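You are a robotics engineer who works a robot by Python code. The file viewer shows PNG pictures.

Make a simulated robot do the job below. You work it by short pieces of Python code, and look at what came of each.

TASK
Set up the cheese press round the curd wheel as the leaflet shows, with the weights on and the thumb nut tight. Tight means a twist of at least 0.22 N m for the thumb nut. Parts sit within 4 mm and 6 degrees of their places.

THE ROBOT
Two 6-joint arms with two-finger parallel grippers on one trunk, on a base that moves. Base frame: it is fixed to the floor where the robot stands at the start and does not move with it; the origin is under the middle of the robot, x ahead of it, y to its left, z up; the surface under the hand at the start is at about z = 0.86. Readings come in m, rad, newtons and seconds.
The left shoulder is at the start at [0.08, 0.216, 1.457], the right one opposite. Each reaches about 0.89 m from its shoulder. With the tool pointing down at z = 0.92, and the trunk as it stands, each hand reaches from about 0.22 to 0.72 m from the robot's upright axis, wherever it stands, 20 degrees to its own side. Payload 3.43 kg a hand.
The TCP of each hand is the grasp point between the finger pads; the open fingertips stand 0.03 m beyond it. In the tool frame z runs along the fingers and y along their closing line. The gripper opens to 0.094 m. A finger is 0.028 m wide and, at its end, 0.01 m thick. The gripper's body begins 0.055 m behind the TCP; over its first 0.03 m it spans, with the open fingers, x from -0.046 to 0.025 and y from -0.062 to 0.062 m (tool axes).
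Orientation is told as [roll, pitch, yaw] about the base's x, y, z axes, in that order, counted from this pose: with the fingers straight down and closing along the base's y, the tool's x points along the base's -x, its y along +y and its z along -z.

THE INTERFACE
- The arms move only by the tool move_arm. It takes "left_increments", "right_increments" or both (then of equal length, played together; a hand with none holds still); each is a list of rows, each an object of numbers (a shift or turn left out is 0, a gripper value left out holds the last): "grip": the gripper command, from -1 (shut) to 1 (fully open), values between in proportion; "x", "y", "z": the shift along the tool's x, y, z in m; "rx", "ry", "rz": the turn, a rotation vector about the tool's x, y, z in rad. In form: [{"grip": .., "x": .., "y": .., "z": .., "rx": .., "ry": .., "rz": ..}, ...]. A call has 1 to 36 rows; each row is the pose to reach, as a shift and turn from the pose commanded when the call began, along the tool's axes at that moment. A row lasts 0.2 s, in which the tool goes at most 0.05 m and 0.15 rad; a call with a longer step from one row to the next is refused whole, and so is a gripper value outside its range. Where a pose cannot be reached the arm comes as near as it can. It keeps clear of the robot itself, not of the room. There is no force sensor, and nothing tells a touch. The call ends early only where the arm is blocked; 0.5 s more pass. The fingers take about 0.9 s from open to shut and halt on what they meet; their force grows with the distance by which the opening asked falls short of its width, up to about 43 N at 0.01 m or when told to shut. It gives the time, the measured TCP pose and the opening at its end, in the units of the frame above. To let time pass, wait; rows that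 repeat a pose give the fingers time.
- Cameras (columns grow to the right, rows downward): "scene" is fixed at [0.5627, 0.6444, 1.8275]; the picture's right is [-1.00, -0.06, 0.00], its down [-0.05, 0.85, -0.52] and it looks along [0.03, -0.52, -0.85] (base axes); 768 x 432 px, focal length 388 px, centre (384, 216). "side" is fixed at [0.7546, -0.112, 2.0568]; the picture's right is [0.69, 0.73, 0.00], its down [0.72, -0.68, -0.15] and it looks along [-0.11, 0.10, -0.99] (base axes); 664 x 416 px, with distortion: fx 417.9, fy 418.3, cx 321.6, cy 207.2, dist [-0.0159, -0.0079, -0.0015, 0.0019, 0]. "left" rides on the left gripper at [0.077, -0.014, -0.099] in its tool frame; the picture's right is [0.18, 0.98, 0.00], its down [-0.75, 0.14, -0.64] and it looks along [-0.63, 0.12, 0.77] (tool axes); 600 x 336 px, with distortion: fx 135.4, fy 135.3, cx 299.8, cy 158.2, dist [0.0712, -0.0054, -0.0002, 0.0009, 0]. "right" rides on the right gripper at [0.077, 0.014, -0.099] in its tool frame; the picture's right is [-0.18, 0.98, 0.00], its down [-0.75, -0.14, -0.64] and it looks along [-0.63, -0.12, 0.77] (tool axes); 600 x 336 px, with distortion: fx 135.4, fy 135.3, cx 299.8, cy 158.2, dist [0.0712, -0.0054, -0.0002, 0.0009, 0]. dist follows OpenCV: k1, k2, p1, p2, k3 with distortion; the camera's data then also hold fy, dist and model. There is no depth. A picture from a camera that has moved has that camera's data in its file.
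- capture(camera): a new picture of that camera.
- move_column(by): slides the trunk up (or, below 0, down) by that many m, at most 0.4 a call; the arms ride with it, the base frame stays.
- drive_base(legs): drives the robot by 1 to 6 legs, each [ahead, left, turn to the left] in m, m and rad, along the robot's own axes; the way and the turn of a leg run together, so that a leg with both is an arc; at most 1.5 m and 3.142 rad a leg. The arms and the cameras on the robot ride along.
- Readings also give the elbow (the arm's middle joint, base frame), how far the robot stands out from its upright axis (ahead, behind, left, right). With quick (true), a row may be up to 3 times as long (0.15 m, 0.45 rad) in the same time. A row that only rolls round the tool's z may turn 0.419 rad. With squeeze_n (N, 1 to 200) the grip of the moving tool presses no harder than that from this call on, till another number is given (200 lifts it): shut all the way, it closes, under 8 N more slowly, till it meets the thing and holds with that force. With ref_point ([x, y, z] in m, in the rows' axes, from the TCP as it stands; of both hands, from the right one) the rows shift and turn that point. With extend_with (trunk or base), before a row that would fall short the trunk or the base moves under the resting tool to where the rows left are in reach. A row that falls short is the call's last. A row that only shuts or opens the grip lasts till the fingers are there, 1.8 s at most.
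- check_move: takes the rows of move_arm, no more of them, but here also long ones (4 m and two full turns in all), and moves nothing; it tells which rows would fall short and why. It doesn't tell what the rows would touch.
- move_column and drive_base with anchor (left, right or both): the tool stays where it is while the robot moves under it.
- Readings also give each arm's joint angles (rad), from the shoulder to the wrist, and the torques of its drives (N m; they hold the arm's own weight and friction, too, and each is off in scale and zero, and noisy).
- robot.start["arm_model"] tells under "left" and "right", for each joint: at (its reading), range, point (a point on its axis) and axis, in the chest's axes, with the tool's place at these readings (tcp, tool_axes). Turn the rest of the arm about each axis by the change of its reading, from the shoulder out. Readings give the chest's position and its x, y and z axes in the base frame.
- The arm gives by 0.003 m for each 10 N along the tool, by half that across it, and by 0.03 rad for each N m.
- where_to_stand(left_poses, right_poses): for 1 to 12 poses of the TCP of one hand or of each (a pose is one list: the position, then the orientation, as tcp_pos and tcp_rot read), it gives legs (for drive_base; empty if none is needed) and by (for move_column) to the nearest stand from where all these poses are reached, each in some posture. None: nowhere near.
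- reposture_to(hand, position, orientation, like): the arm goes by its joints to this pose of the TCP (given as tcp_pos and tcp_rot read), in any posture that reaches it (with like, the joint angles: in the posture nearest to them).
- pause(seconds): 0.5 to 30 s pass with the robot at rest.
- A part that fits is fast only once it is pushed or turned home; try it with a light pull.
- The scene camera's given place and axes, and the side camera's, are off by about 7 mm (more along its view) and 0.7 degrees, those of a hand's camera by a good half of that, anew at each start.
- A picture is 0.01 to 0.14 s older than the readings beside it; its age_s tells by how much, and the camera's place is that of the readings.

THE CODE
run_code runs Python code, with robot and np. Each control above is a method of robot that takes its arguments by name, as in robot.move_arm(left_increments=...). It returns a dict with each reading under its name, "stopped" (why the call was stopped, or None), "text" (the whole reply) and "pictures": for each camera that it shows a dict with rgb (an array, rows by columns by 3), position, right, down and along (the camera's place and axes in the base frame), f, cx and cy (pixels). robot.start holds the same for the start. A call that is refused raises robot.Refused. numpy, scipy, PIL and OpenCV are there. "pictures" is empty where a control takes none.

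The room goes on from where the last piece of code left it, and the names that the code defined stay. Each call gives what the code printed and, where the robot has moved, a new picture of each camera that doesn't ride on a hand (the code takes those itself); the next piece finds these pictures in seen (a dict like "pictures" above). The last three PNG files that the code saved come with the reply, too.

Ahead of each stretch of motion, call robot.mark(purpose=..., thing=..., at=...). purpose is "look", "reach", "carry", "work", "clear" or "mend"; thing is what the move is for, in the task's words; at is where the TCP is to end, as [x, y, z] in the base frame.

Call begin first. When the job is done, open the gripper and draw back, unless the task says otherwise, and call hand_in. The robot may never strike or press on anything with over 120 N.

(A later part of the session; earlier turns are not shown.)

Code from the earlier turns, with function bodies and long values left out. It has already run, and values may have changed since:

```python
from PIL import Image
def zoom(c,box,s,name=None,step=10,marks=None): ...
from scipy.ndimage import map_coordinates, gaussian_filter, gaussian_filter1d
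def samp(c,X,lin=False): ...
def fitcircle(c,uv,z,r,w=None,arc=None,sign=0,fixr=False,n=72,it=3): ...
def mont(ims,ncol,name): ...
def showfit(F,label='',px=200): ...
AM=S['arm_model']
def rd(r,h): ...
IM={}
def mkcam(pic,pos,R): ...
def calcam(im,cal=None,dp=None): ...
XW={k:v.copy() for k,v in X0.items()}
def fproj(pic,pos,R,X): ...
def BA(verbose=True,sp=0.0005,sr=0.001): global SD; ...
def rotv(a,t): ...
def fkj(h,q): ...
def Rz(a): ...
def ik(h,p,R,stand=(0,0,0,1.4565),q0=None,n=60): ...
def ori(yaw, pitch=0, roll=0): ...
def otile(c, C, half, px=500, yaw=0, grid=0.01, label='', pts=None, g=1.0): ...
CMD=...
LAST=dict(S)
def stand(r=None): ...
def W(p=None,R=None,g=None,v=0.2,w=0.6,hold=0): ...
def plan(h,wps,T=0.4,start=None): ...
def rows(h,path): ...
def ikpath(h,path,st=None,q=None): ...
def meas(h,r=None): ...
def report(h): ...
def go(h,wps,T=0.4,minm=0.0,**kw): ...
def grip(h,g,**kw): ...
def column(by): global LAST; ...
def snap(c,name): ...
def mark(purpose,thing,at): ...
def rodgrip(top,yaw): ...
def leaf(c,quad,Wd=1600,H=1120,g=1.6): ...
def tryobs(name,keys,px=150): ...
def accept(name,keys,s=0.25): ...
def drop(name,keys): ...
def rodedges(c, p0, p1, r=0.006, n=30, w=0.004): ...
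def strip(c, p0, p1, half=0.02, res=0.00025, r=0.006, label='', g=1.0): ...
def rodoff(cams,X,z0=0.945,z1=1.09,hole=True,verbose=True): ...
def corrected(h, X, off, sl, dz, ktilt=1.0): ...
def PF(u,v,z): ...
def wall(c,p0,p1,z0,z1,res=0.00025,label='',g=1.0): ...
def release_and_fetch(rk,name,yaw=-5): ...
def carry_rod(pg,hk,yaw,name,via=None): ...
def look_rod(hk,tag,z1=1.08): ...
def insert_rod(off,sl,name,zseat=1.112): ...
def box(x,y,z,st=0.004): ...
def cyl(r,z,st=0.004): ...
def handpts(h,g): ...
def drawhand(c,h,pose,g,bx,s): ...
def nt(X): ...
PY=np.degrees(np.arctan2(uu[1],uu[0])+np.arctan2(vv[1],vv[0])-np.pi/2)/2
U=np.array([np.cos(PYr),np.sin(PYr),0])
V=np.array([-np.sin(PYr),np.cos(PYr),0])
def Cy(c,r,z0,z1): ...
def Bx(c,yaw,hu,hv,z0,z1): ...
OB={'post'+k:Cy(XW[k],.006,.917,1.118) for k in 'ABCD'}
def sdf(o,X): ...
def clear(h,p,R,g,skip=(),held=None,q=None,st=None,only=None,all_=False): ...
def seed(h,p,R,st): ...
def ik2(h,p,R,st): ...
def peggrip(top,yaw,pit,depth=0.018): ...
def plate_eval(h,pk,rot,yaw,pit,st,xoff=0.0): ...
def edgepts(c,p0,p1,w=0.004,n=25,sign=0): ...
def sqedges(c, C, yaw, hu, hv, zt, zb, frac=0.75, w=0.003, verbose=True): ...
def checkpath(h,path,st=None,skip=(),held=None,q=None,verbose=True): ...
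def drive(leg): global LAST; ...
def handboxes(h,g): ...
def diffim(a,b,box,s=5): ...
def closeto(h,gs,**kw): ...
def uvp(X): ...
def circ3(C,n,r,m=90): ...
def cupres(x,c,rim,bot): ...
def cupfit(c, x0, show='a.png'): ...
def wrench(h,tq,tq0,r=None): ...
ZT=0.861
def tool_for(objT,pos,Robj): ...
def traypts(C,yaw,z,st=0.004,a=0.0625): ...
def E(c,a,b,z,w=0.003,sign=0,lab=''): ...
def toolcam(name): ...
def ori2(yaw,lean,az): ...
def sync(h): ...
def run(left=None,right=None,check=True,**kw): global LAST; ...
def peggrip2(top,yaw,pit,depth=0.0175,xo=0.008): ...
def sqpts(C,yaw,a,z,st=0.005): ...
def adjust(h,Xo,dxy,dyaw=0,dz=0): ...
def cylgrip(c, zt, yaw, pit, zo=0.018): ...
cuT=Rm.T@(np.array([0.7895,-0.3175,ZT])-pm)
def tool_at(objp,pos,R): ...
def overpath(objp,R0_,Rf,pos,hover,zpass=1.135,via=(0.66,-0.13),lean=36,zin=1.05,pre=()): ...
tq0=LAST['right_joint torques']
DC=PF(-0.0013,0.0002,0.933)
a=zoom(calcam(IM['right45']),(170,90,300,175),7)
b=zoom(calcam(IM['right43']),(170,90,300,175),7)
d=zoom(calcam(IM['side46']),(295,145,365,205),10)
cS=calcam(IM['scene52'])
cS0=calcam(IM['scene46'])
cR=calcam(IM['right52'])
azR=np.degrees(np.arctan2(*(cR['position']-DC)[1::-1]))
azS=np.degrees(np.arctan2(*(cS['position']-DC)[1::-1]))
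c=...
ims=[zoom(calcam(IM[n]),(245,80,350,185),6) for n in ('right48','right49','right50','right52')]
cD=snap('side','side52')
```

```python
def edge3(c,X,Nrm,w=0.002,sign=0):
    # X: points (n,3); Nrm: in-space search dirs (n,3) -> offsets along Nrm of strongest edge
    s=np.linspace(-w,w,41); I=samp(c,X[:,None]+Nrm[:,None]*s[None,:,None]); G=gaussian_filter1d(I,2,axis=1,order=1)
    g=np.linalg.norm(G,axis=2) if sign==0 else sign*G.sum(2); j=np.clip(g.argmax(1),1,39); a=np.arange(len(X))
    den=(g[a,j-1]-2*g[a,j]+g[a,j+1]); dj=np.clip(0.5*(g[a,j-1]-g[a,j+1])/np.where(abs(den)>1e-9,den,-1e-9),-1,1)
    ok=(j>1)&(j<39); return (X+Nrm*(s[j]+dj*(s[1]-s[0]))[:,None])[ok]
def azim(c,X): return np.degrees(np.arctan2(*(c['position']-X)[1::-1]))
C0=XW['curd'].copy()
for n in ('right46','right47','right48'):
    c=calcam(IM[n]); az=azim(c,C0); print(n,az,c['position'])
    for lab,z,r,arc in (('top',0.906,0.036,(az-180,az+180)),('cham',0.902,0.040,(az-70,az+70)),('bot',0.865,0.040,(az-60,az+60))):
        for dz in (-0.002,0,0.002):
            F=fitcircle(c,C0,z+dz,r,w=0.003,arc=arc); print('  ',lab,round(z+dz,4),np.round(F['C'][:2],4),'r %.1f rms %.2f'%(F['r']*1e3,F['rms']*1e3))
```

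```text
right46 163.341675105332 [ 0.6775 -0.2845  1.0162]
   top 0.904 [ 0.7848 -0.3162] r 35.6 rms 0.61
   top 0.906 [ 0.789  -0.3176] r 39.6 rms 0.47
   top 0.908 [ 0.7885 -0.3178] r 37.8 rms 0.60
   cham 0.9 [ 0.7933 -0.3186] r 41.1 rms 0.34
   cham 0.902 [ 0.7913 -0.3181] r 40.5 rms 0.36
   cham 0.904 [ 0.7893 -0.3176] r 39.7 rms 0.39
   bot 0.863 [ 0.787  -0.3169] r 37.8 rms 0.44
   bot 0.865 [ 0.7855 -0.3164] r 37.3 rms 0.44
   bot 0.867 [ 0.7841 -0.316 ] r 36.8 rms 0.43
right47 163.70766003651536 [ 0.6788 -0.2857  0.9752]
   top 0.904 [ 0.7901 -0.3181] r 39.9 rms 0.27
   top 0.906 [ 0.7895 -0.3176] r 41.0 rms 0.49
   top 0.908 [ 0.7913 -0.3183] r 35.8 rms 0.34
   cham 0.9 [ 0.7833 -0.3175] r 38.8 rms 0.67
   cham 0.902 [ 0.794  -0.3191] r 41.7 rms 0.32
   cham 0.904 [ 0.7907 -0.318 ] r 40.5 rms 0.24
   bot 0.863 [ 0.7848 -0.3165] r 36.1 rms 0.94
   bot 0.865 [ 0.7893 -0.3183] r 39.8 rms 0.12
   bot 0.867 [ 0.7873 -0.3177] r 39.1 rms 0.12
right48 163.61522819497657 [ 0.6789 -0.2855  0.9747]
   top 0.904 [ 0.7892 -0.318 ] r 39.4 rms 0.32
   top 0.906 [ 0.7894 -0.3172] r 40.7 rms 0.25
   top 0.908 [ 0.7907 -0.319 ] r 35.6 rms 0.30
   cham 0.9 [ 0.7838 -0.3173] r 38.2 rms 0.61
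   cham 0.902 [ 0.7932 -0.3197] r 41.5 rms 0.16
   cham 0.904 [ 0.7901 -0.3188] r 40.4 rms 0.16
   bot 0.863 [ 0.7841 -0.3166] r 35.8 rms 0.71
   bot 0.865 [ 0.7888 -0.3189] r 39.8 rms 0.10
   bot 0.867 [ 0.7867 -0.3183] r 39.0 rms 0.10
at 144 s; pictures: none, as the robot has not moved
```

```python
c=calcam(IM['right48']); az=azim(c,C0)
F1=fitcircle(c,C0,0.865,0.04,w=0.003,arc=(az-60,az+60),fixr=True); F2=fitcircle(c,C0,0.905,0.04,w=0.002,arc=(az-70,az+70),fixr=True); print(F1['C'],F2['C'])
p,R=IM['right48']['tool']; cuT2=R.T@(np.r_[(F1['C'][:2]+F2['C'][:2])/2,0.861]-p); print(cuT2,cuT)
p,R=IM['right52']['tool']; Xc=p+R@cuT2; print('curd bottom',Xc,uvp(Xc))
c=calcam(IM['right52']); az=azim(c,DC); ims=[]
for z in (0.927,0.929,0.931):
    F=fitcircle(c,DC,z,0.042,w=0.002,arc=(az-65,az+65)); print('disc foot',z,uvp(F['C']),F['r'],F['rms'])
ims.append(showfit(F,px=450))
c0=calcam(IM['scene46']); az=azim(c0,DC)
# disc rings as dark lines in the bare-disc pictures
def darkring(c,C,z,r,w=0.002,arc=(0,360)):
    th=np.radians(np.linspace(*arc,90)); D=np.stack([np.cos(th),np.sin(th),0*th],-1); C=np.r_[C[:2],z]
    f=lambda p: samp(c,np.r_[p[:2],z]+D*p[2]).sum(1).clip(0,None).mean()
    from scipy.optimize import minimize
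    o=minimize(lambda q:f(np.r_[C[:2],r]+q*1e-3),[0,0,0],method='Nelder-Mead',options=dict(initial_simplex=np.r_[[[0,0,0]],np.eye(3)*0.7],xatol=0.02,fatol=0.01))
    x=np.r_[C[:2],r]+o.x*1e-3; return np.r_[x[:2],z],x[2]
for n in ('scene46','side46','right43','right45'):
  if n!='right43':
    for z in (0.933,0.935):
        print(n,z,[(tuple(uvp(X)),round(r*1e3,1)) for X,r in [darkring(calcam(IM[n]),DC,z,r) for r in (0.0095,0.019,0.0285)]])
c=calcam(IM['scene52']); az=azim(c,DC)
for z in (0.939,0.940):
    F=fitcircle(c,DC,z,0.04,w=0.003,arc=(az-80,az+5),fixr=True,sign=1); print('scene bot',z,uvp(F['C']),F['rms'])
ims.append(showfit(F,px=450))
for z in (0.979,0.980):
    F=fitcircle(c,DC,z,0.04,w=0.003,arc=(az-80,az+5),fixr=True,sign=-1); print('scene cham',z,uvp(F['C']),F['rms'])
ims.append(showfit(F,px=450))
c=calcam(IM['side52']); 
for z in (0.979,0.980):
    F=fitcircle(c,DC,z,0.04,w=0.003,arc=(20,110),fixr=True,sign=-1); print('side cham',z,uvp(F['C']),F['rms'])
ims.append(showfit(F,px=450))
mont(ims,4,'a.png')
```

```text
[ 0.789  -0.3189  0.865 ] [ 0.7887 -0.3184  0.905 ]
[ 0.0111 -0.0005  0.0462] [0.0107 0.0008 0.0464]
curd bottom [0.5807 0.07   0.9358] [-0.1 -1.4]
disc foot 0.927 [-0.3  4.9] 0.04541506164137944 0.00012602770706293676
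disc foot 0.929 [-0.7  3. ] 0.04467108444554533 0.00012596819385934585
disc foot 0.931 [-1.   1.1] 0.04398238488100577 0.0001443838102677883
scene46 0.933 [((np.float64(-5.4), np.float64(-2.4)), np.float64(11.9)), ((np.float64(-2.7), np.float64(-1.6)), np.float64(20.6)), ((np.float64(1.1), np.float64(-0.2)), np.float64(28.2))]
scene46 0.935 [((np.float64(-6.0), np.float64(-1.3)), np.float64(11.9)), ((np.float64(-3.3), np.float64(-0.5)), np.float64(20.5)), ((np.float64(0.4), np.float64(0.9)), np.float64(28.1))]
side46 0.933 [((np.float64(-2.1), np.float64(0.7)), np.float64(9.0)), ((np.float64(-1.6), np.float64(0.4)), np.float64(19.4)), ((np.float64(-1.7), np.float64(0.2)), np.float64(29.4))]
side46 0.935 [((np.float64(-1.6), np.float64(0.5)), np.float64(9.0)), ((np.float64(-1.1), np.float64(0.3)), np.float64(19.3)), ((np.float64(-1.3), np.float64(0.1)), np.float64(29.4))]
right45 0.933 [((np.float64(2.3), np.float64(2.1)), np.float64(9.5)), ((np.float64(2.4), np.float64(2.1)), np.float64(19.7)), ((np.float64(2.2), np.float64(2.1)), np.float64(30.1))]
right45 0.935 [((np.float64(-2.3), np.float64(0.8)), np.float64(9.2)), ((np.float64(-2.1), np.float64(0.8)), np.float64(19.2)), ((np.float64(-2.3), np.float64(0.8)), np.float64(29.2))]
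scene bot 0.939 [ 1.5 -3.1] 0.0002124522513688512
scene bot 0.94 [-4.6  2.8] 0.0006873762951281337
scene cham 0.979 [-0.1 -2.4] 7.551421436299138e-05
scene cham 0.98 [-0.4 -1.9] 7.674032163814543e-05
side cham 0.979 [ 5.2 -2.7] 0.0006193415103220926
side cham 0.98 [ 5.2 -2.8] 0.0006331613626186713
at 144 s; pictures: a.png
```

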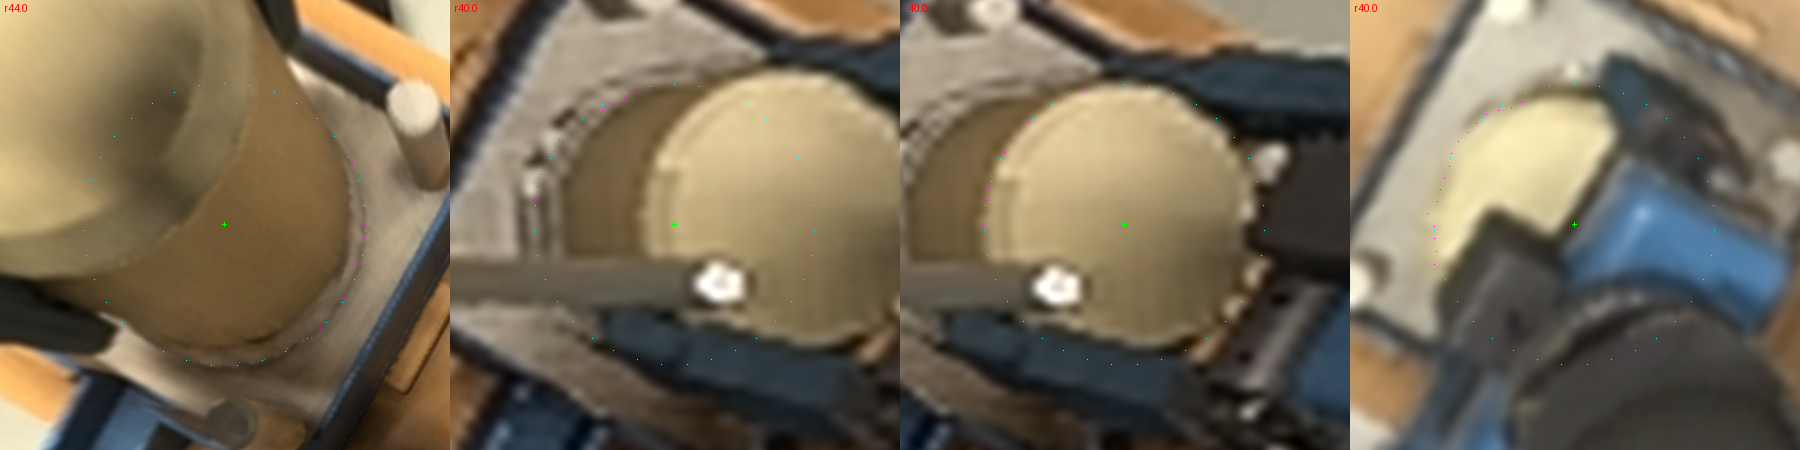

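```python
p,R,g=CMD['right']
p1=p+0.0014*V-0.001*U+[0,0,0.0034]
mark('carry','curd wheel',p1)
go('right',[W(p1,v=0.02)],T=0.2)
print(wrench('right',LAST['right_joint torques'],tq0))
cR=snap('right','right53'); cS=snap('scene','scene53')
p,R=IM['right53']['tool']; Xc=p+R@cuT2; print('curd bottom',Xc,uvp(Xc))
DC=PF(-0.001,0.0004,0.935)
c=cS; az=azim(c,DC)
F=fitcircle(c,DC,0.9795,0.04,w=0.003,arc=(az-80,az+5),fixr=True,sign=-1); print('scene cham',uvp(F['C']),F['rms'])
c=cR; az=azim(c,DC)
F=fitcircle(c,DC,0.931,0.0435,w=0.002,arc=(az-65,az+65),fixr=True); print('disc foot',uvp(F['C']),F['r'],F['rms'])
```

```text
right t=144.5 tcp [0.5778 0.0697 0.9833] err mm [-0.5  0.4 -0.5] mrad [ 1.7 -3.5  7.1] w 0.0799 tq [-0.74, 13.95, -1.96, 7.15, 0.34, 0.39, -0.03] chest z 1.4521
(array([-0.1508, -2.1911,  2.7791]), array([ 0.2693, -0.0768, -0.0039]))
curd bottom [0.5807 0.0732 0.9363] [-1.6  1.4]
scene cham [-1.  -0.2] 0.0001480115572478624
disc foot [-2.3  3. ] 0.0435 0.00024152635426982066
at 145 s; pictures: scene, side
```

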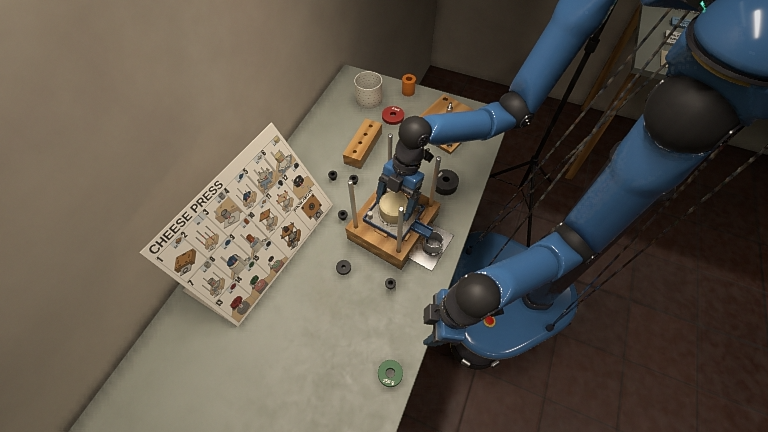

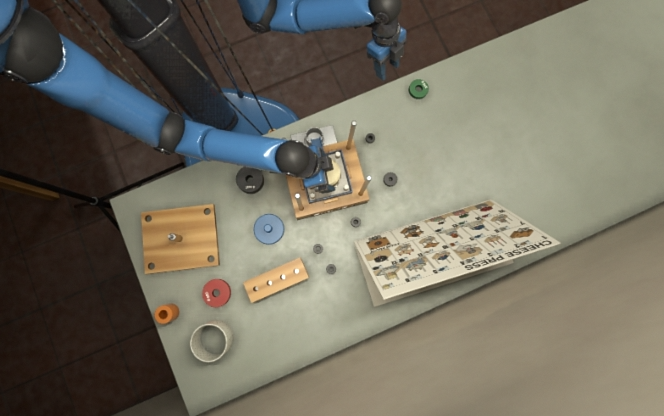

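```python
MC=XW['mould'].copy(); ims=[]
cD=snap('side','side53')
for n in ('right46','right47','right49'):
    c=calcam(IM[n]); print(n,c['position'],azim(c,MC))
    ims.append(otile(c,MC,0.06,600,0,0.01,n,pts=np.r_[circ3(MC,[0,0,1],0.048,90),circ3(MC,[0,0,1],0.045,90)]))
for n in ('scene53','side53'):
    c=calcam(IM[n]); ims.append(otile(c,MC,0.06,600,0,0.01,n,pts=np.r_[circ3(MC,[0,0,1],0.048,90),circ3(MC,[0,0,1],0.045,90)]))
c=calcam(IM['right46']); ims.append(otile(c,np.r_[MC[:2],ZT],0.06,600,0,0.01,'foot',pts=np.r_[circ3(MC,[0,0,1],0.048,90)]))
mont(ims,3,'a.png')
print(AM['right']['range'])
```

```text
right46 [ 0.6775 -0.2845  1.0162] 95.73990743800562
right47 [ 0.6788 -0.2857  0.9752] 95.35038938016058
right49 [ 0.6789 -0.2852  1.0051] 95.28574948642775
[[-1.8675, 1.8675], [-1.15192, 2.16421], [0.0, 0.0], [0.03491, 2.56563], [-2.86234, 2.86234], [-2.00713, 2.00713], [-3.00197, 3.00197]]
at 145 s; pictures: a.png
```

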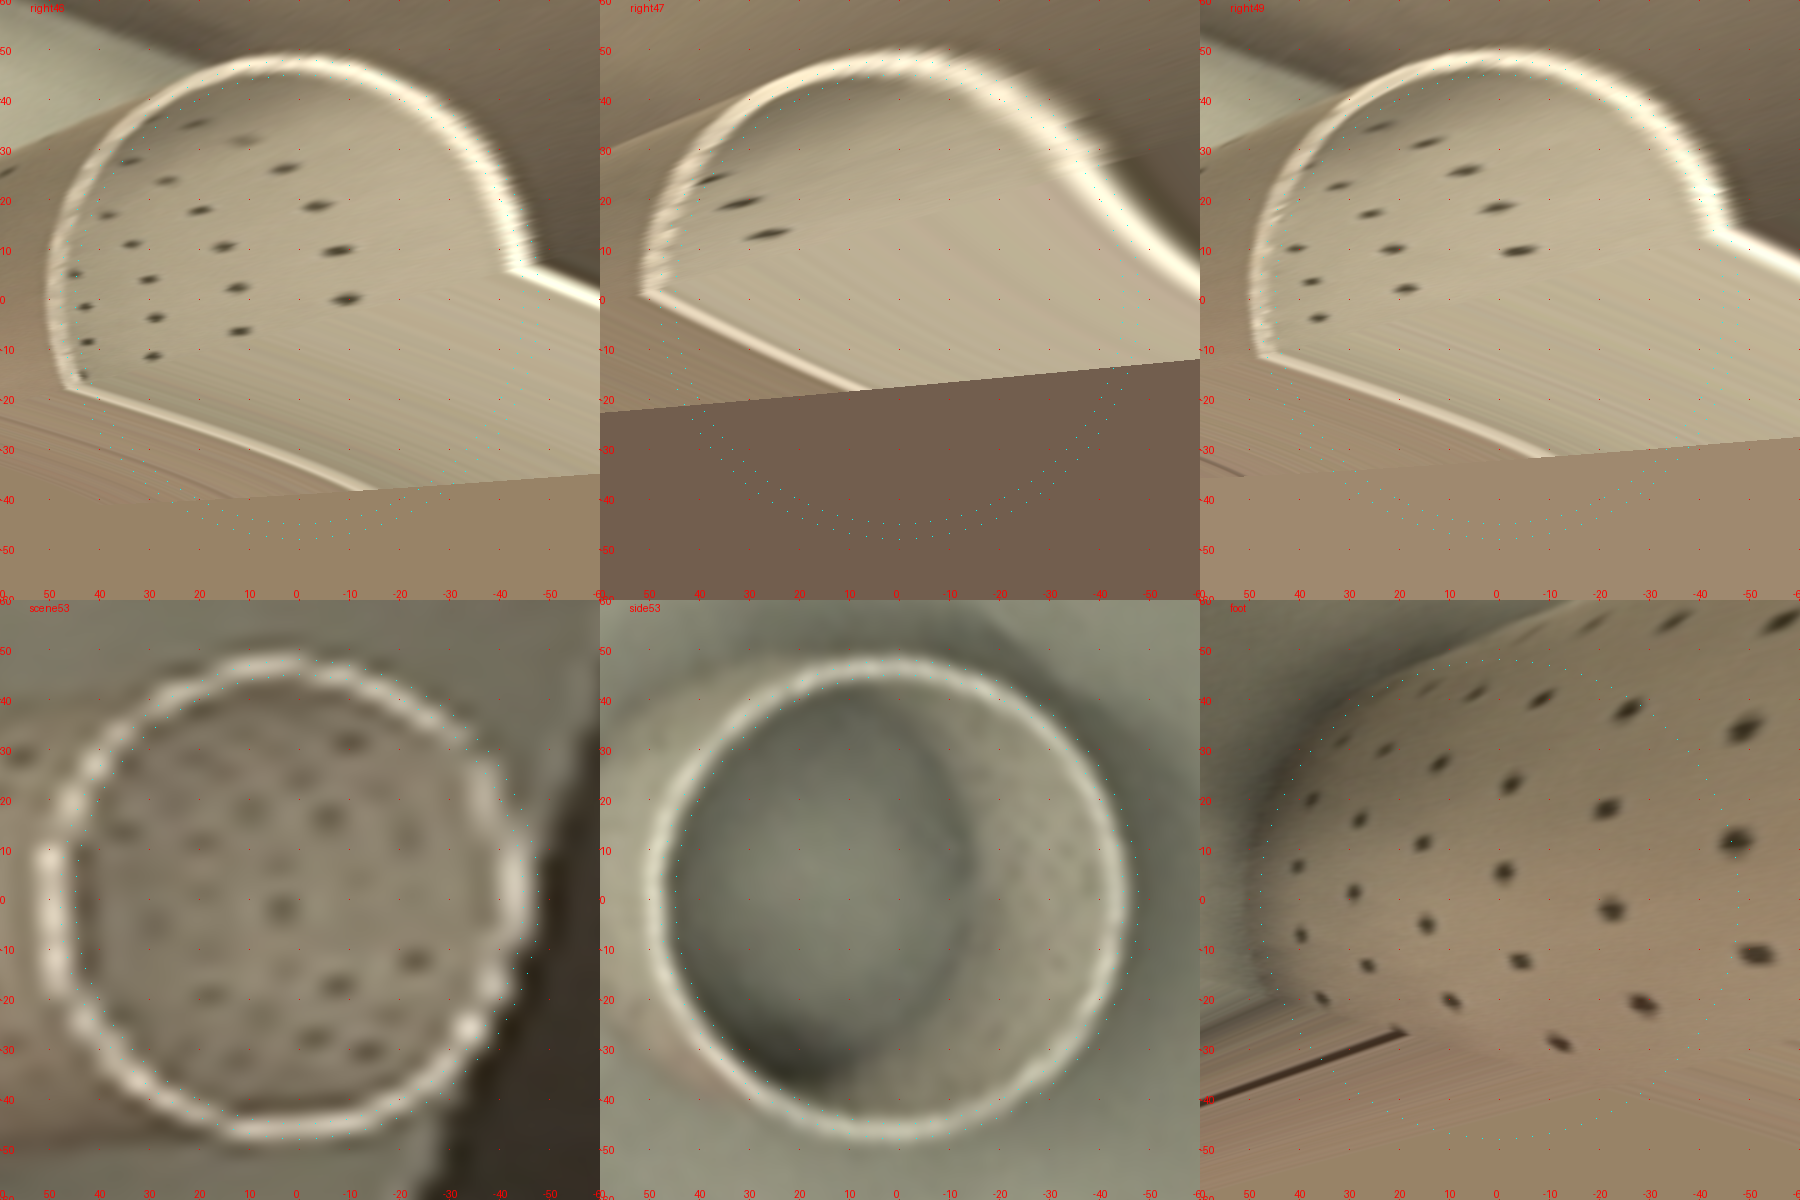

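```python
MC=np.array([0.6950,-0.4526,0.9437]); MH=MC[2]-ZT
OB['mould']=Cy(MC,0.0485,ZT,MC[2]); OB['curd']=Cy(DC,0.040,0.935,0.983); OB['disc']=Cy(DC,0.043,0.92,0.935)
def wallgrip(C,yaw,pit,s,rw=0.045,dep=0.0075):
    R=ori(yaw,pit); return np.array(C)+s*rw*R[:,1]-[0,0,dep]-0.018*R[:,2],R
st0=stand(); res=[]
for zc in (st0[3],1.50):
  st=(*st0[:3],zc)
  for s in (1,-1):
    for yaw in range(-45,91,5):
        for pit in (0,5,10,15,20,25):
            ms=[];cs=[]
            q=None
            for dz in (0,0.02,0.04,0.066):
                p,R=wallgrip(np.r_[DC[:2],0.929+MH+dz],yaw,pit,s)
                q,m=ik2('right',p,R,st) if q is None else ik('right',p,R,st,q)
                ms.append(m); cs.append(clear('right',p,R,0.02,q=q,st=st,only='post')[0])
            p,R=wallgrip(MC,-20,pit,s)
            res.append((zc,s,yaw,pit,min(ms),min(cs)))
res=np.array(res)
for zc in (st0[3],1.50):
    r=res[(res[:,0]==zc)&(res[:,4]>0.03)]; r=r[np.argsort(-r[:,5])][:14]; print(np.round(r,3))
```

```text
[[ 1.452  1.    25.    20.     0.14   0.028]
 [ 1.452  1.    20.    25.     0.218  0.026]
 [ 1.452  1.    25.    15.     0.065  0.022]
 [ 1.452  1.    30.    15.     0.063  0.021]
 [ 1.452  1.    30.    20.     0.141  0.021]
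 [ 1.452  1.    20.    20.     0.138  0.021]
 [ 1.452  1.    25.    25.     0.223  0.02 ]
 [ 1.452  1.    15.    25.     0.211  0.019]
 [ 1.452  1.    20.    15.     0.066  0.015]
 [ 1.452  1.    15.    20.     0.135  0.014]
 [ 1.452  1.    30.    25.     0.226  0.014]
 [ 1.452 -1.    60.    15.     0.064  0.013]
 [ 1.452  1.    10.    25.     0.202  0.013]
 [ 1.452  1.    35.    20.     0.139  0.012]]
[[  1.5     1.     25.     20.      0.277   0.028]
 [  1.5    -1.     50.      5.      0.071   0.027]
 [  1.5     1.     20.     25.      0.356   0.026]
 [  1.5    -1.     55.      5.      0.075   0.024]
 [  1.5    -1.     45.      5.      0.066   0.023]
 [  1.5     1.     25.     15.      0.199   0.022]
 [  1.5     1.     30.     10.      0.126   0.021]
 [  1.5     1.     30.     15.      0.198   0.021]
 [  1.5     1.     30.     20.      0.279   0.021]
 [  1.5     1.     20.     20.      0.274   0.021]
 [  1.5    -1.     55.     10.      0.133   0.021]
 [  1.5     1.    -20.      0.      0.066   0.02 ]
 [  1.5     1.     25.     25.      0.363   0.02 ]
 [  1.5    -1.     60.      0.      0.032   0.019]]
at 145 s; pictures: none, as the robot has not moved
```

```python
st1=(*st0[:3],st0[3]+0.05)
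p,R,g=CMD['right']; start=[p+[0,0,0.05],R,0.094]
pg,Rg=wallgrip(MC,-15,20,1)
ph=pg+[0,0,0.035]
wps=[W(p+[0,0,0.11],R,0.03,v=0.15),W(PF(0.0,-0.17,1.10),ori(45,22),0.026,v=0.2),W(ph+[-0.01,0.01,0.04],Rg,v=0.25,w=0.7),W(ph,v=0.1)]
pathA=plan('right',wps,start=start)
ms,qs,w=checkpath('right',pathA,st1,skip=('curd',))
print(np.round(ms,2))
moT=Rg.T@(np.r_[MC[:2],ZT]-pg)
mpts=(cyl(0.048,(0,MH))+np.r_[MC[:2],ZT]-pg)@Rg
def mpose(pos,yaw): 
    R=ori(yaw,20); return tool_at(moT,pos,R),R
wps=[W(pg+[0,0,0.04],v=0.12),W(*mpose([0.60,-0.27,1.0],-10),v=0.22),W(*mpose(PF(-0.001,-0.17,1.0),0),v=0.2),W(*mpose(PF(-0.001,-0.06,1.0),3),v=0.13),W(*mpose(np.r_[DC[:2],1.0],25),v=0.08,w=0.5),W(*mpose(np.r_[DC[:2],0.99],25),v=0.04)]
pathB=plan('right',wps,start=[pg,Rg,0.002])
ms,qs,w=checkpath('right',pathB,st1,skip=('mould',),held=mpts,q=qs[-1])
print(np.round(ms,2))
```

```text
right 19 rows; ik margin 0.17 at 6; mould 11@18 postC 23@4 postB 24@0 postD 58@0 postA 63@0 p2 66@0 p3 69@0
[0.39 0.33 0.26 0.22 0.19 0.18 0.17 0.18 0.21 0.24 0.27 0.31 0.36 0.41 0.47 0.54 0.6  0.65 0.67]
right 24 rows; ik margin 0.14 at 13; postC 4@14 held-table 7@0 held-curd 11@23 held-postC 13@16 held-postB 15@16 held-red 36@0 postD 36@23
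[0.76 0.7  0.61 0.52 0.44 0.36 0.28 0.23 0.2  0.18 0.17 0.16 0.15 0.14 0.14 0.15 0.17 0.19 0.21 0.23 0.25 0.28 0.29 0.3 ]
at 145 s; pictures: none, as the robot has not moved
```

```python
for y1,y2,z in ((-15,-12,0.997),(-20,-15,0.997),(-10,-10,0.997)):
    wps=[W(pg+[0,0,0.04],v=0.12),W(*mpose([0.60,-0.27,z],-15),v=0.22),W(*mpose(PF(-0.0,-0.17,z),y1),v=0.2),W(*mpose(PF(-0.0,-0.07,z),y2),v=0.13),W(*mpose(np.r_[DC[:2],z],25),v=0.08,w=0.5),W(*mpose(np.r_[DC[:2],0.99],25),v=0.04)]
    pathB=plan('right',wps,start=[pg,Rg,0.002])
    ms,qs_,w=checkpath('right',pathB,st1,skip=('mould',),held=mpts,q=ik2('right',pg,Rg,st1)[0])
```

```text
right 26 rows; ik margin 0.10 at 13; held-table 7@0 postC 10@14 held-curd 11@25 held-postC 14@16 held-postB 14@16 held-red 36@0 postD 36@25
right 26 rows; ik margin 0.08 at 13; held-table 7@0 held-curd 11@25 postC 14@13 held-postC 14@16 held-postB 15@16 held-red 36@0 postD 36@25
right 26 rows; ik margin 0.12 at 13; postC 5@14 held-table 7@0 held-curd 11@25 held-postC 14@16 held-postB 14@16 held-red 36@0 postD 36@25
at 145 s; pictures: none, as the robot has not moved
```

```python
p,R,g=CMD['right']
mark('clear','curd wheel',p+[0,0,0.05])
grip('right',0.094,squeeze_n=30)
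column(0.05)
print(stand())
cS=snap('scene','scene54'); cR=snap('right','right54')
F=fitcircle(cS,DC,0.979,0.04,w=0.003,arc=(11,96),fixr=True,sign=-1); print('scene cham',uvp(F['C']),F['rms'])
Image.fromarray(cR['rgb']).resize((1200,672),Image.BICUBIC).save('a.png')
p,R,g=CMD['right']
wps=[W(p+[0,0,0.06],R,0.03,v=0.15),W(PF(0.0,-0.17,1.10),ori(45,22),0.026,v=0.2),W(ph+[-0.01,0.01,0.04],Rg,v=0.25,w=0.7),W(ph,v=0.1)]
pathA=plan('right',wps); ms,qs,w=checkpath('right',pathA)
```

```text
right t=145.3 tcp [0.578  0.0702 0.983 ] err mm [-0.3  0.8 -0.8] mrad [ 1.8 -3.9  7. ] w 0.0938 tq [-0.28, 14.21, -1.94, 7.08, 0.12, 0.38, -0.04] chest z 1.4522
left t=146.5 tcp [0.4805 0.398  1.0491] err mm [ 0.5 -2.  -0.9] mrad [1. 3. 5.] w 0.0428 tq [-1.04, 9.13, 1.22, 9.32, 0.12, 0.33, -0.02] chest z 1.5025
right t=146.5 tcp [0.5779 0.0692 1.0331] err mm [-0.4 -0.2 -0.8] mrad [ 1.7 -2.1  7.4] w 0.0938 tq [0.28, 14.3, -1.95, 7.67, 0.22, 0.35, 0.01] chest z 1.5025
(0.0966, 0.0, np.float64(0.001599998634668764), 1.5025)
scene cham [-0.9 -0.4] 0.00010467183928604407
right 19 rows; ik margin 0.18 at 6; mould 11@18 postC 23@4 postB 24@0 curd 25@0 postD 58@0 postA 63@0 p2 66@0
at 147 s; pictures: scene, side, a.png
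```

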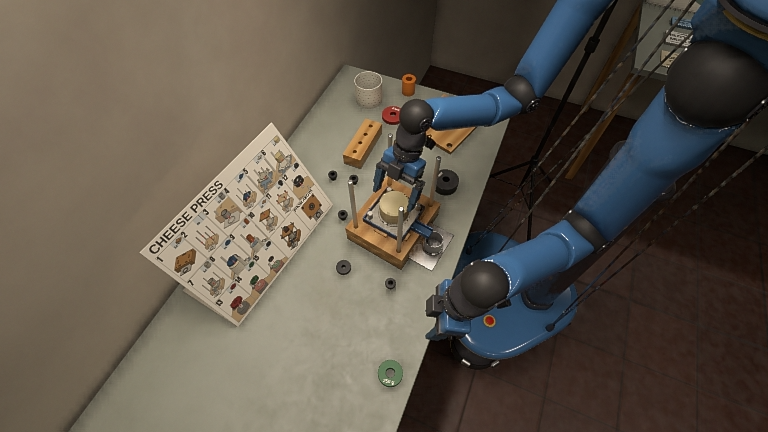

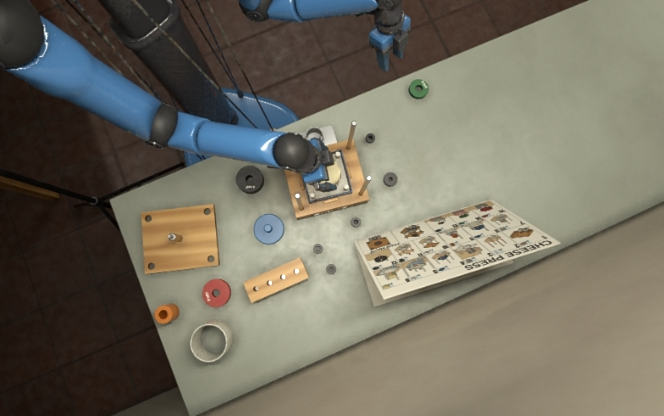

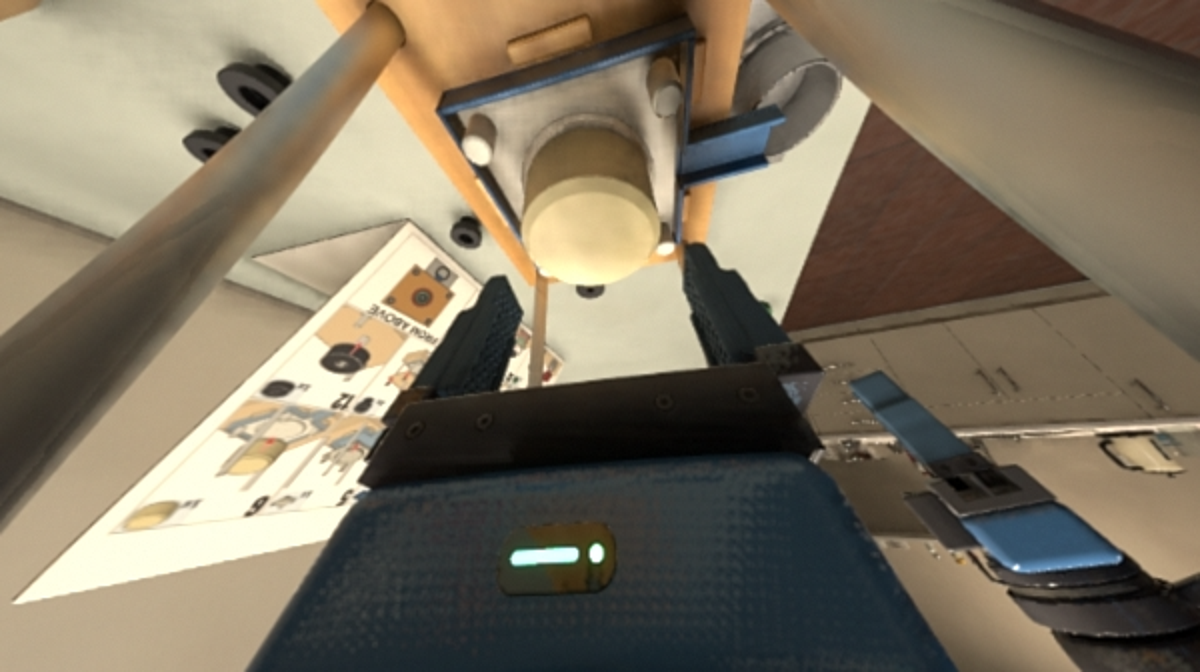

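```python
mark('reach','mould',pg)
run(right=pathA)
cR=snap('right','right55'); cS=snap('scene','scene55'); cD=snap('side','side55')
Image.fromarray(cR['rgb']).resize((1200,672),Image.BICUBIC).save('a.png')
ims=[otile(cR,MC,0.06,600,0,0.01,'R',pts=np.r_[circ3(MC,[0,0,1],0.048,90),circ3(MC,[0,0,1],0.045,90)])]
ims.append(otile(cR,np.r_[MC[:2],ZT],0.06,600,0,0.01,'foot',pts=np.r_[circ3(MC,[0,0,1],0.048,90)]))
ims.append(otile(cD,np.r_[DC[:2],0.981],0.06,600,PY,0.01,'curd',pts=np.r_[circ3(DC,[0,0,1],0.04,90)]))
mont(ims,3,'b.png')
```

```text
right t=150.8 tcp [ 0.7015 -0.4072  0.9859] err mm [ 0.8  0.3 -2.3] mrad [-4.3  0.4  1.8] w 0.0257 tq [-0.63, 17.62, -1.65, 7.35, 0.0, 0.58, 0.05] chest z 1.5026
at 151 s; pictures: scene, side, a.png, b.png
```

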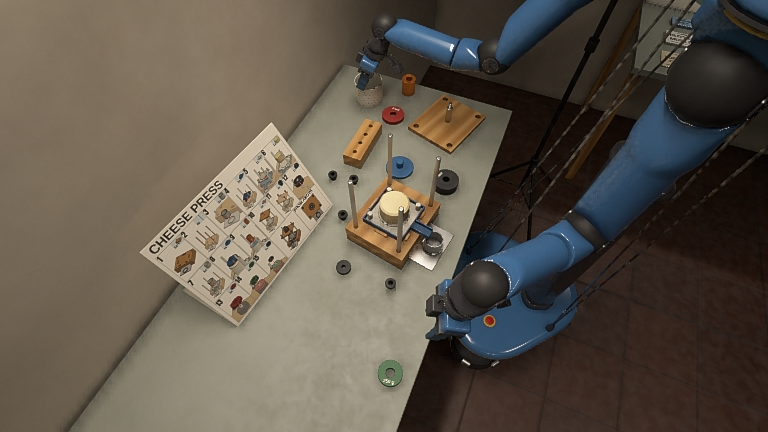

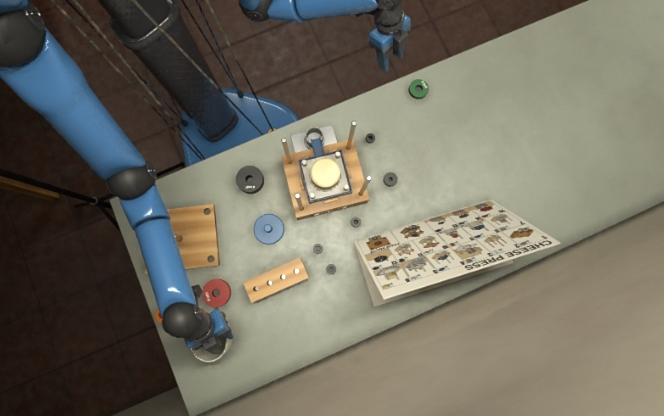

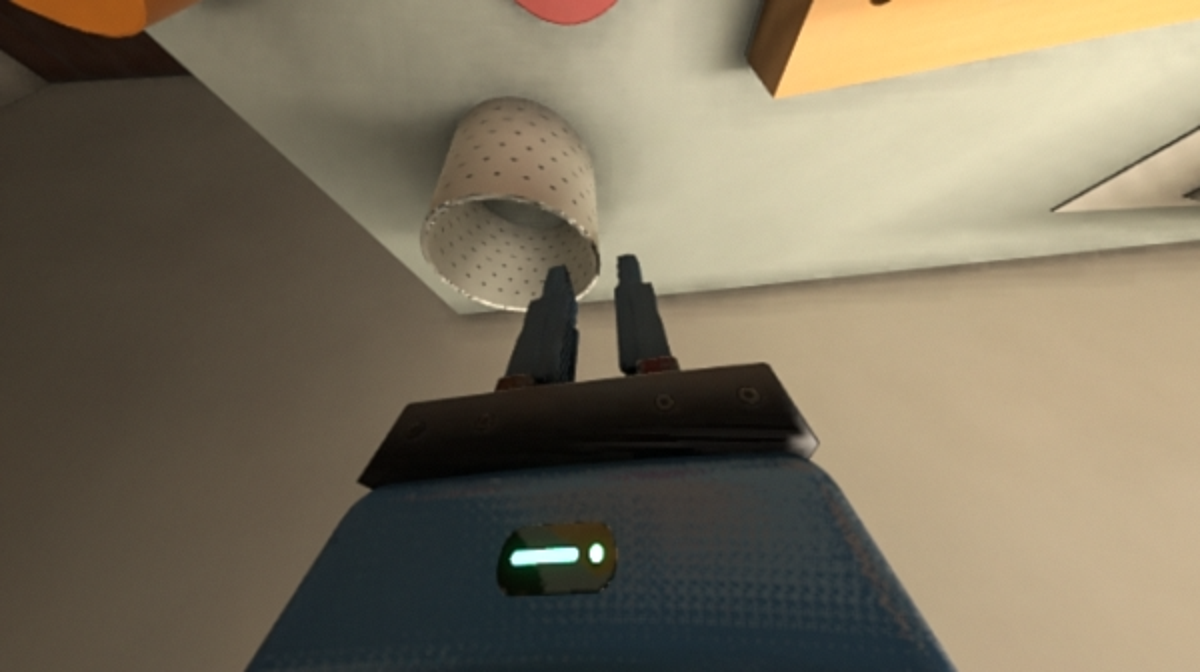

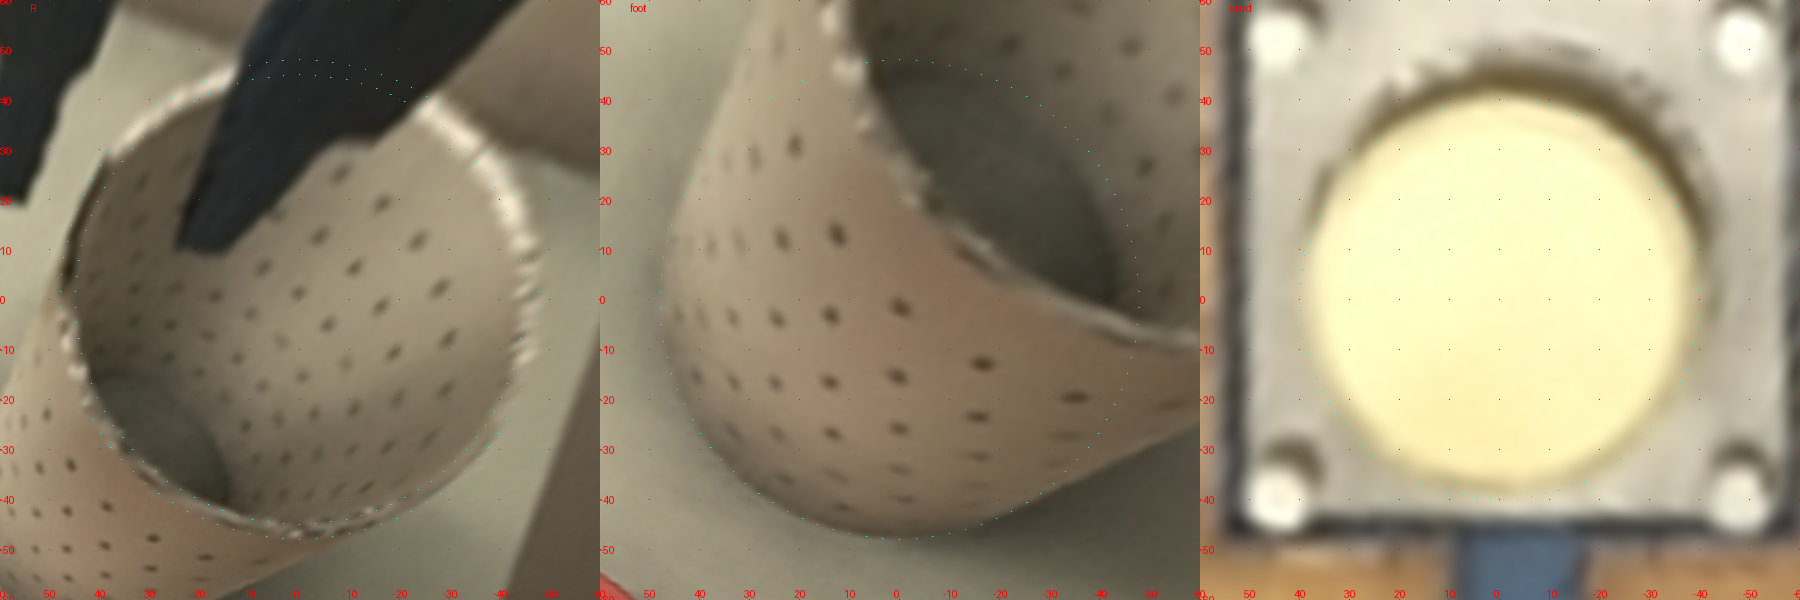

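```python
pg2=pg+[-0.0005,-0.0008,0.0017]
go('right',[W(pg2,g=0.02,v=0.07)],T=0.3)
cR=snap('right','right56')
closeto('right',[0.013,0.008,0.003],squeeze_n=30)
cR2=snap('right','right57')
mont([zoom(cR,(190,50,370,200),5),zoom(cR2,(190,50,370,200),5)],2,'a.png')
```

```text
right t=151.8 tcp [ 0.6992 -0.4076  0.9552] err mm [-1.   0.7  0.4] mrad [-4.4  0.4  1.5] w 0.0208 tq [-0.54, 16.25, -1.39, 7.84, -0.05, 0.48, -0.01] chest z 1.5026
right t=154.6 tcp [ 0.6996 -0.4074  0.9553] err mm [-0.6  1.   0.5] mrad [-1.   1.9  2.2] w 0.0048 tq [-0.52, 16.96, -1.95, 7.35, -0.06, 0.37, -0.04] chest z 1.5026
at 155 s; pictures: scene, side, a.png
```

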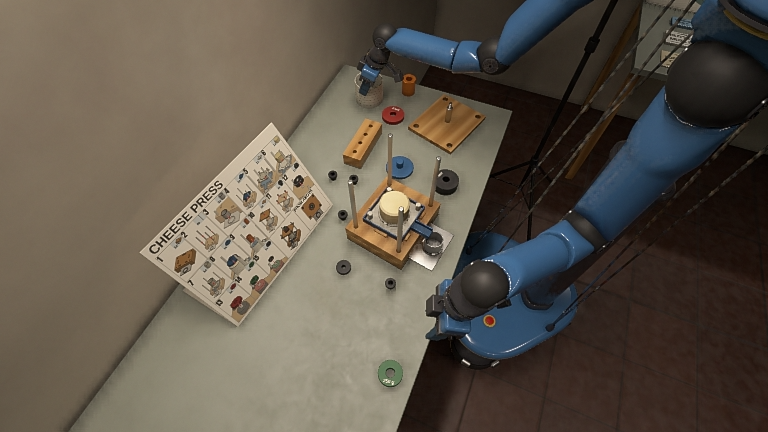

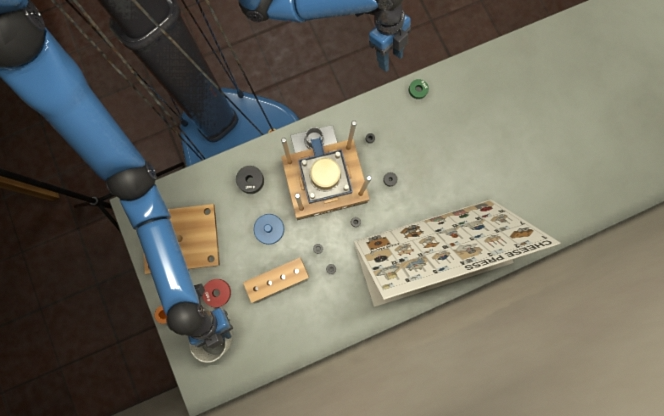

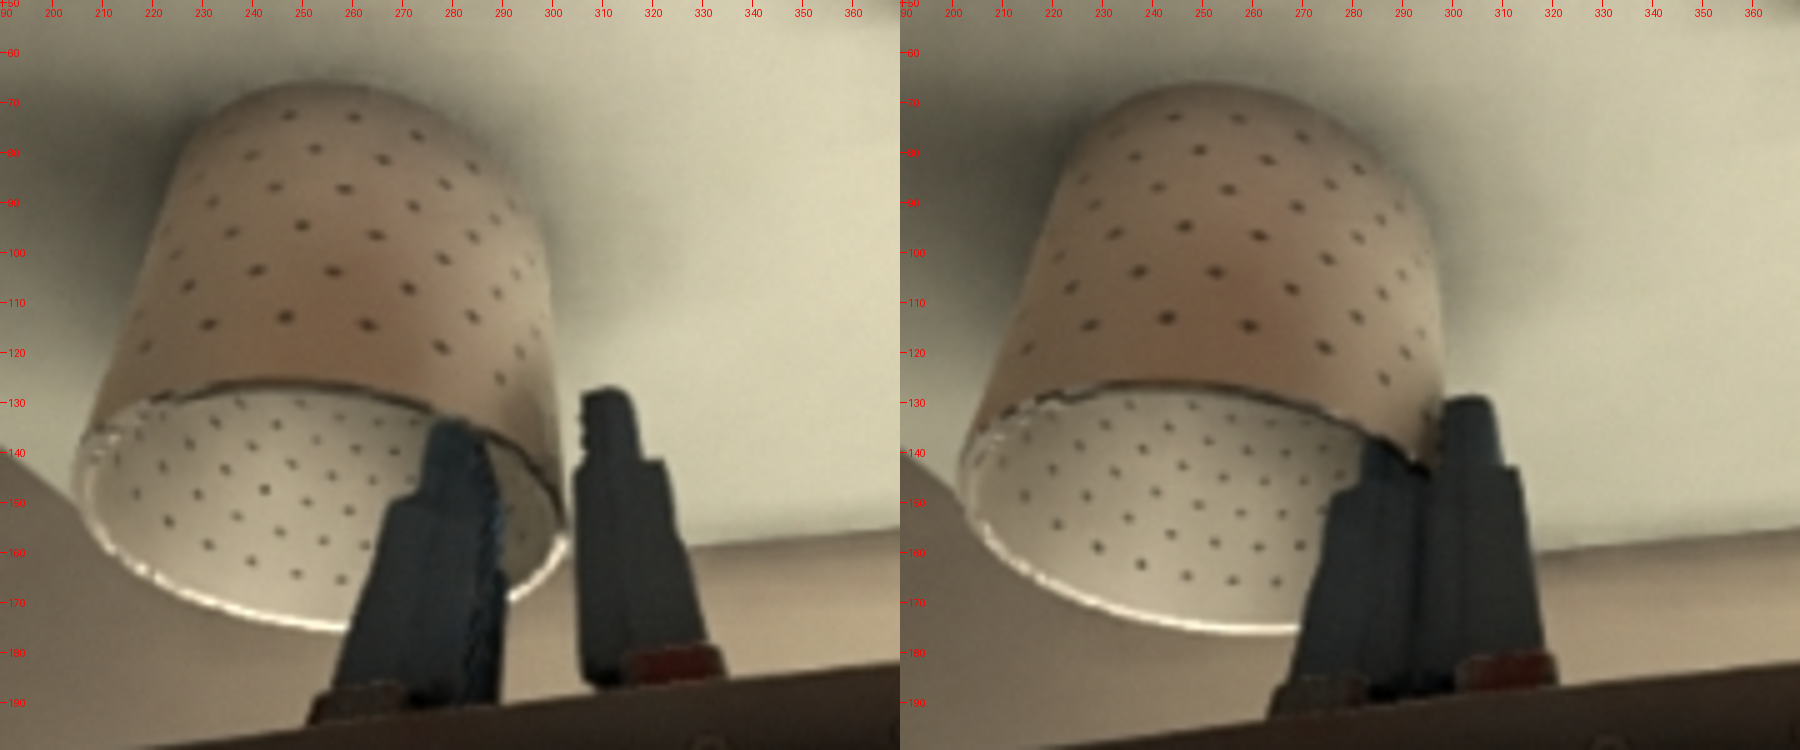

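```python
mark('carry','mould',mpose(np.r_[DC[:2],0.929],25)[0])
p,R,g=CMD['right']
run(right=[(p,R,0.0)]+plan('right',[W(p+[0,0,0.04],v=0.1)],start=[p,R,0.0]))
cR3=snap('right','right58')
mont([zoom(cR2,(190,50,370,200),5),zoom(cR3,(190,50,370,200),5)],2,'a.png')
```

```text
right t=156.4 tcp [ 0.7012 -0.4089  0.9955] err mm [ 1.  -0.5  0.7] mrad [1.4 3.4 2.1] w 0.0046 tq [-0.22, 17.8, -1.9, 7.0, 0.09, 0.53, 0.04] chest z 1.5026
at 156 s; pictures: scene, side, a.png
```

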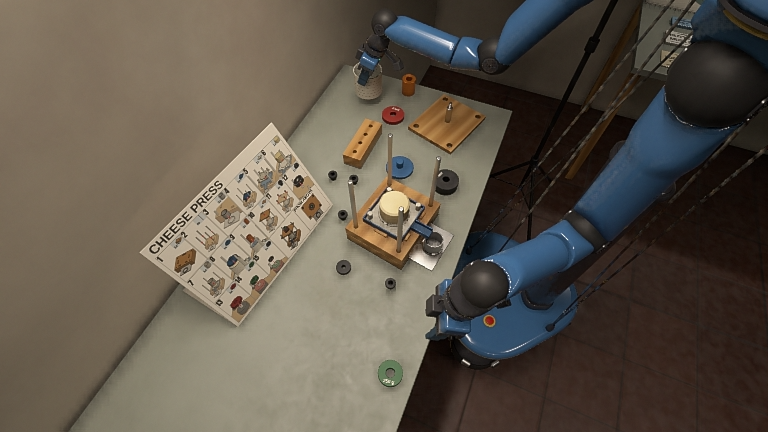

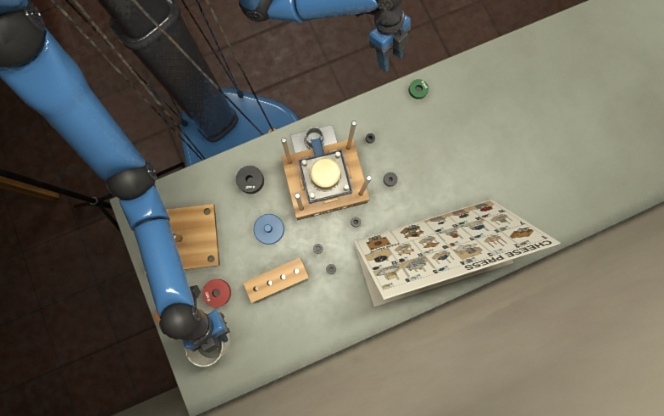

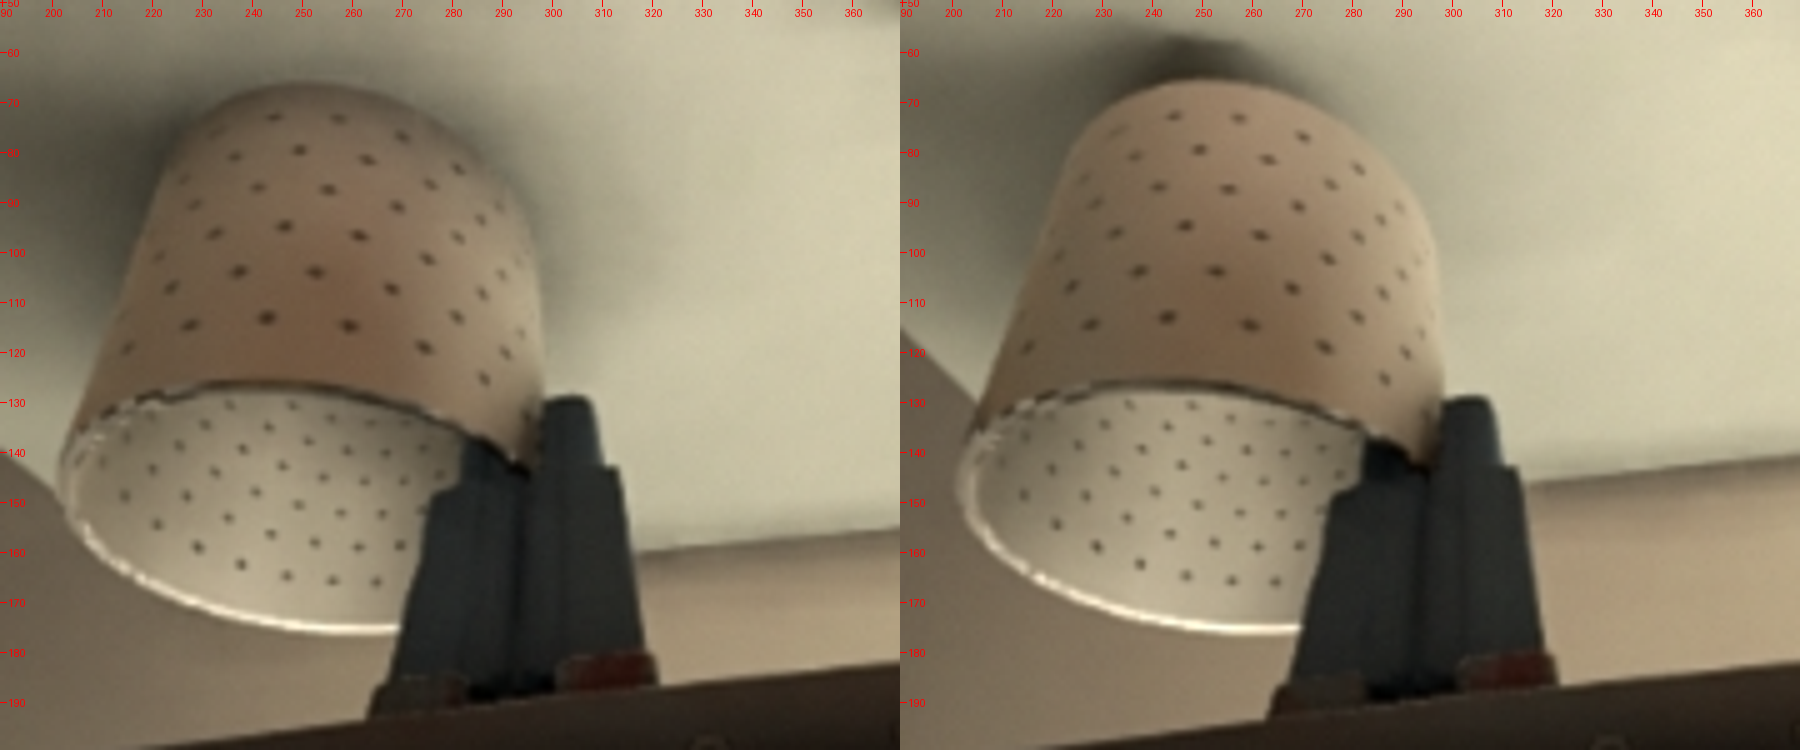

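```python
p57,R57=IM['right57']['tool']; p58,R58=IM['right58']['tool']
# picture 58 seen from the pose of picture 57 (mould rigid in hand, standing on table)
im=dict(IM['right58']); im['tool']=(p57,R57); c=calcam(im); az=azim(c,MC)
F1=fitcircle(c,MC,ZT,0.048,w=0.004,arc=(az-70,az+70)); print('foot',F1['C'],F1['r'],F1['rms'])
F1=fitcircle(c,F1['C'],ZT,0.048,w=0.002,arc=(az-70,az+70),fixr=True); print('foot',F1['C'],F1['r'],F1['rms'])
for z in (0.943,0.944,0.945):
    X,r=darkring(c,F1['C'],z,0.0465,arc=(az-55,az+30)); print('near rim',z,X,r)
    F2=fitcircle(c,F1['C'],z,0.048,w=0.002,arc=(az+100,az+190),sign=-1,fixr=True); print('far rim',z,F2['C'],F2['rms'])
ims=[otile(c,np.r_[F1['C'][:2],z],0.06,600,0,0.01,'R',pts=np.r_[circ3(F1['C'],[0,0,1],0.048,90),circ3(F1['C'],[0,0,1],0.045,90)]) for z in (ZT,0.9435,0.945)]
mont(ims,3,'a.png')
moT=R57.T@(F1['C']-p57); moA=R57.T@np.array([0,0,1.]); print(moT,moA)
mpts=(cyl(0.048,(0,MH))+F1['C']-p57)@R57
```

```text
foot [ 0.6937 -0.4536  0.861 ] 0.04773047459174483 7.199032063339578e-05
foot [ 0.6939 -0.4539  0.861 ] 0.048 0.00011198296813909672
near rim 0.943 [ 0.6932 -0.4547  0.943 ] 0.04531138986433978
far rim 0.943 [ 0.6972 -0.4563  0.943 ] 0.00023129508245031682
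near rim 0.944 [ 0.692  -0.4535  0.944 ] 0.044722803025895486
far rim 0.944 [ 0.6956 -0.4544  0.944 ] 0.0001646212715588971
near rim 0.945 [ 0.6908 -0.4524  0.945 ] 0.044142587444408535
far rim 0.945 [ 0.6939 -0.4527  0.945 ] 0.00018427034775012063
[ 0.0255 -0.0458  0.0909] [-0.3404 -0.0017 -0.9403]
at 156 s; pictures: a.png
```

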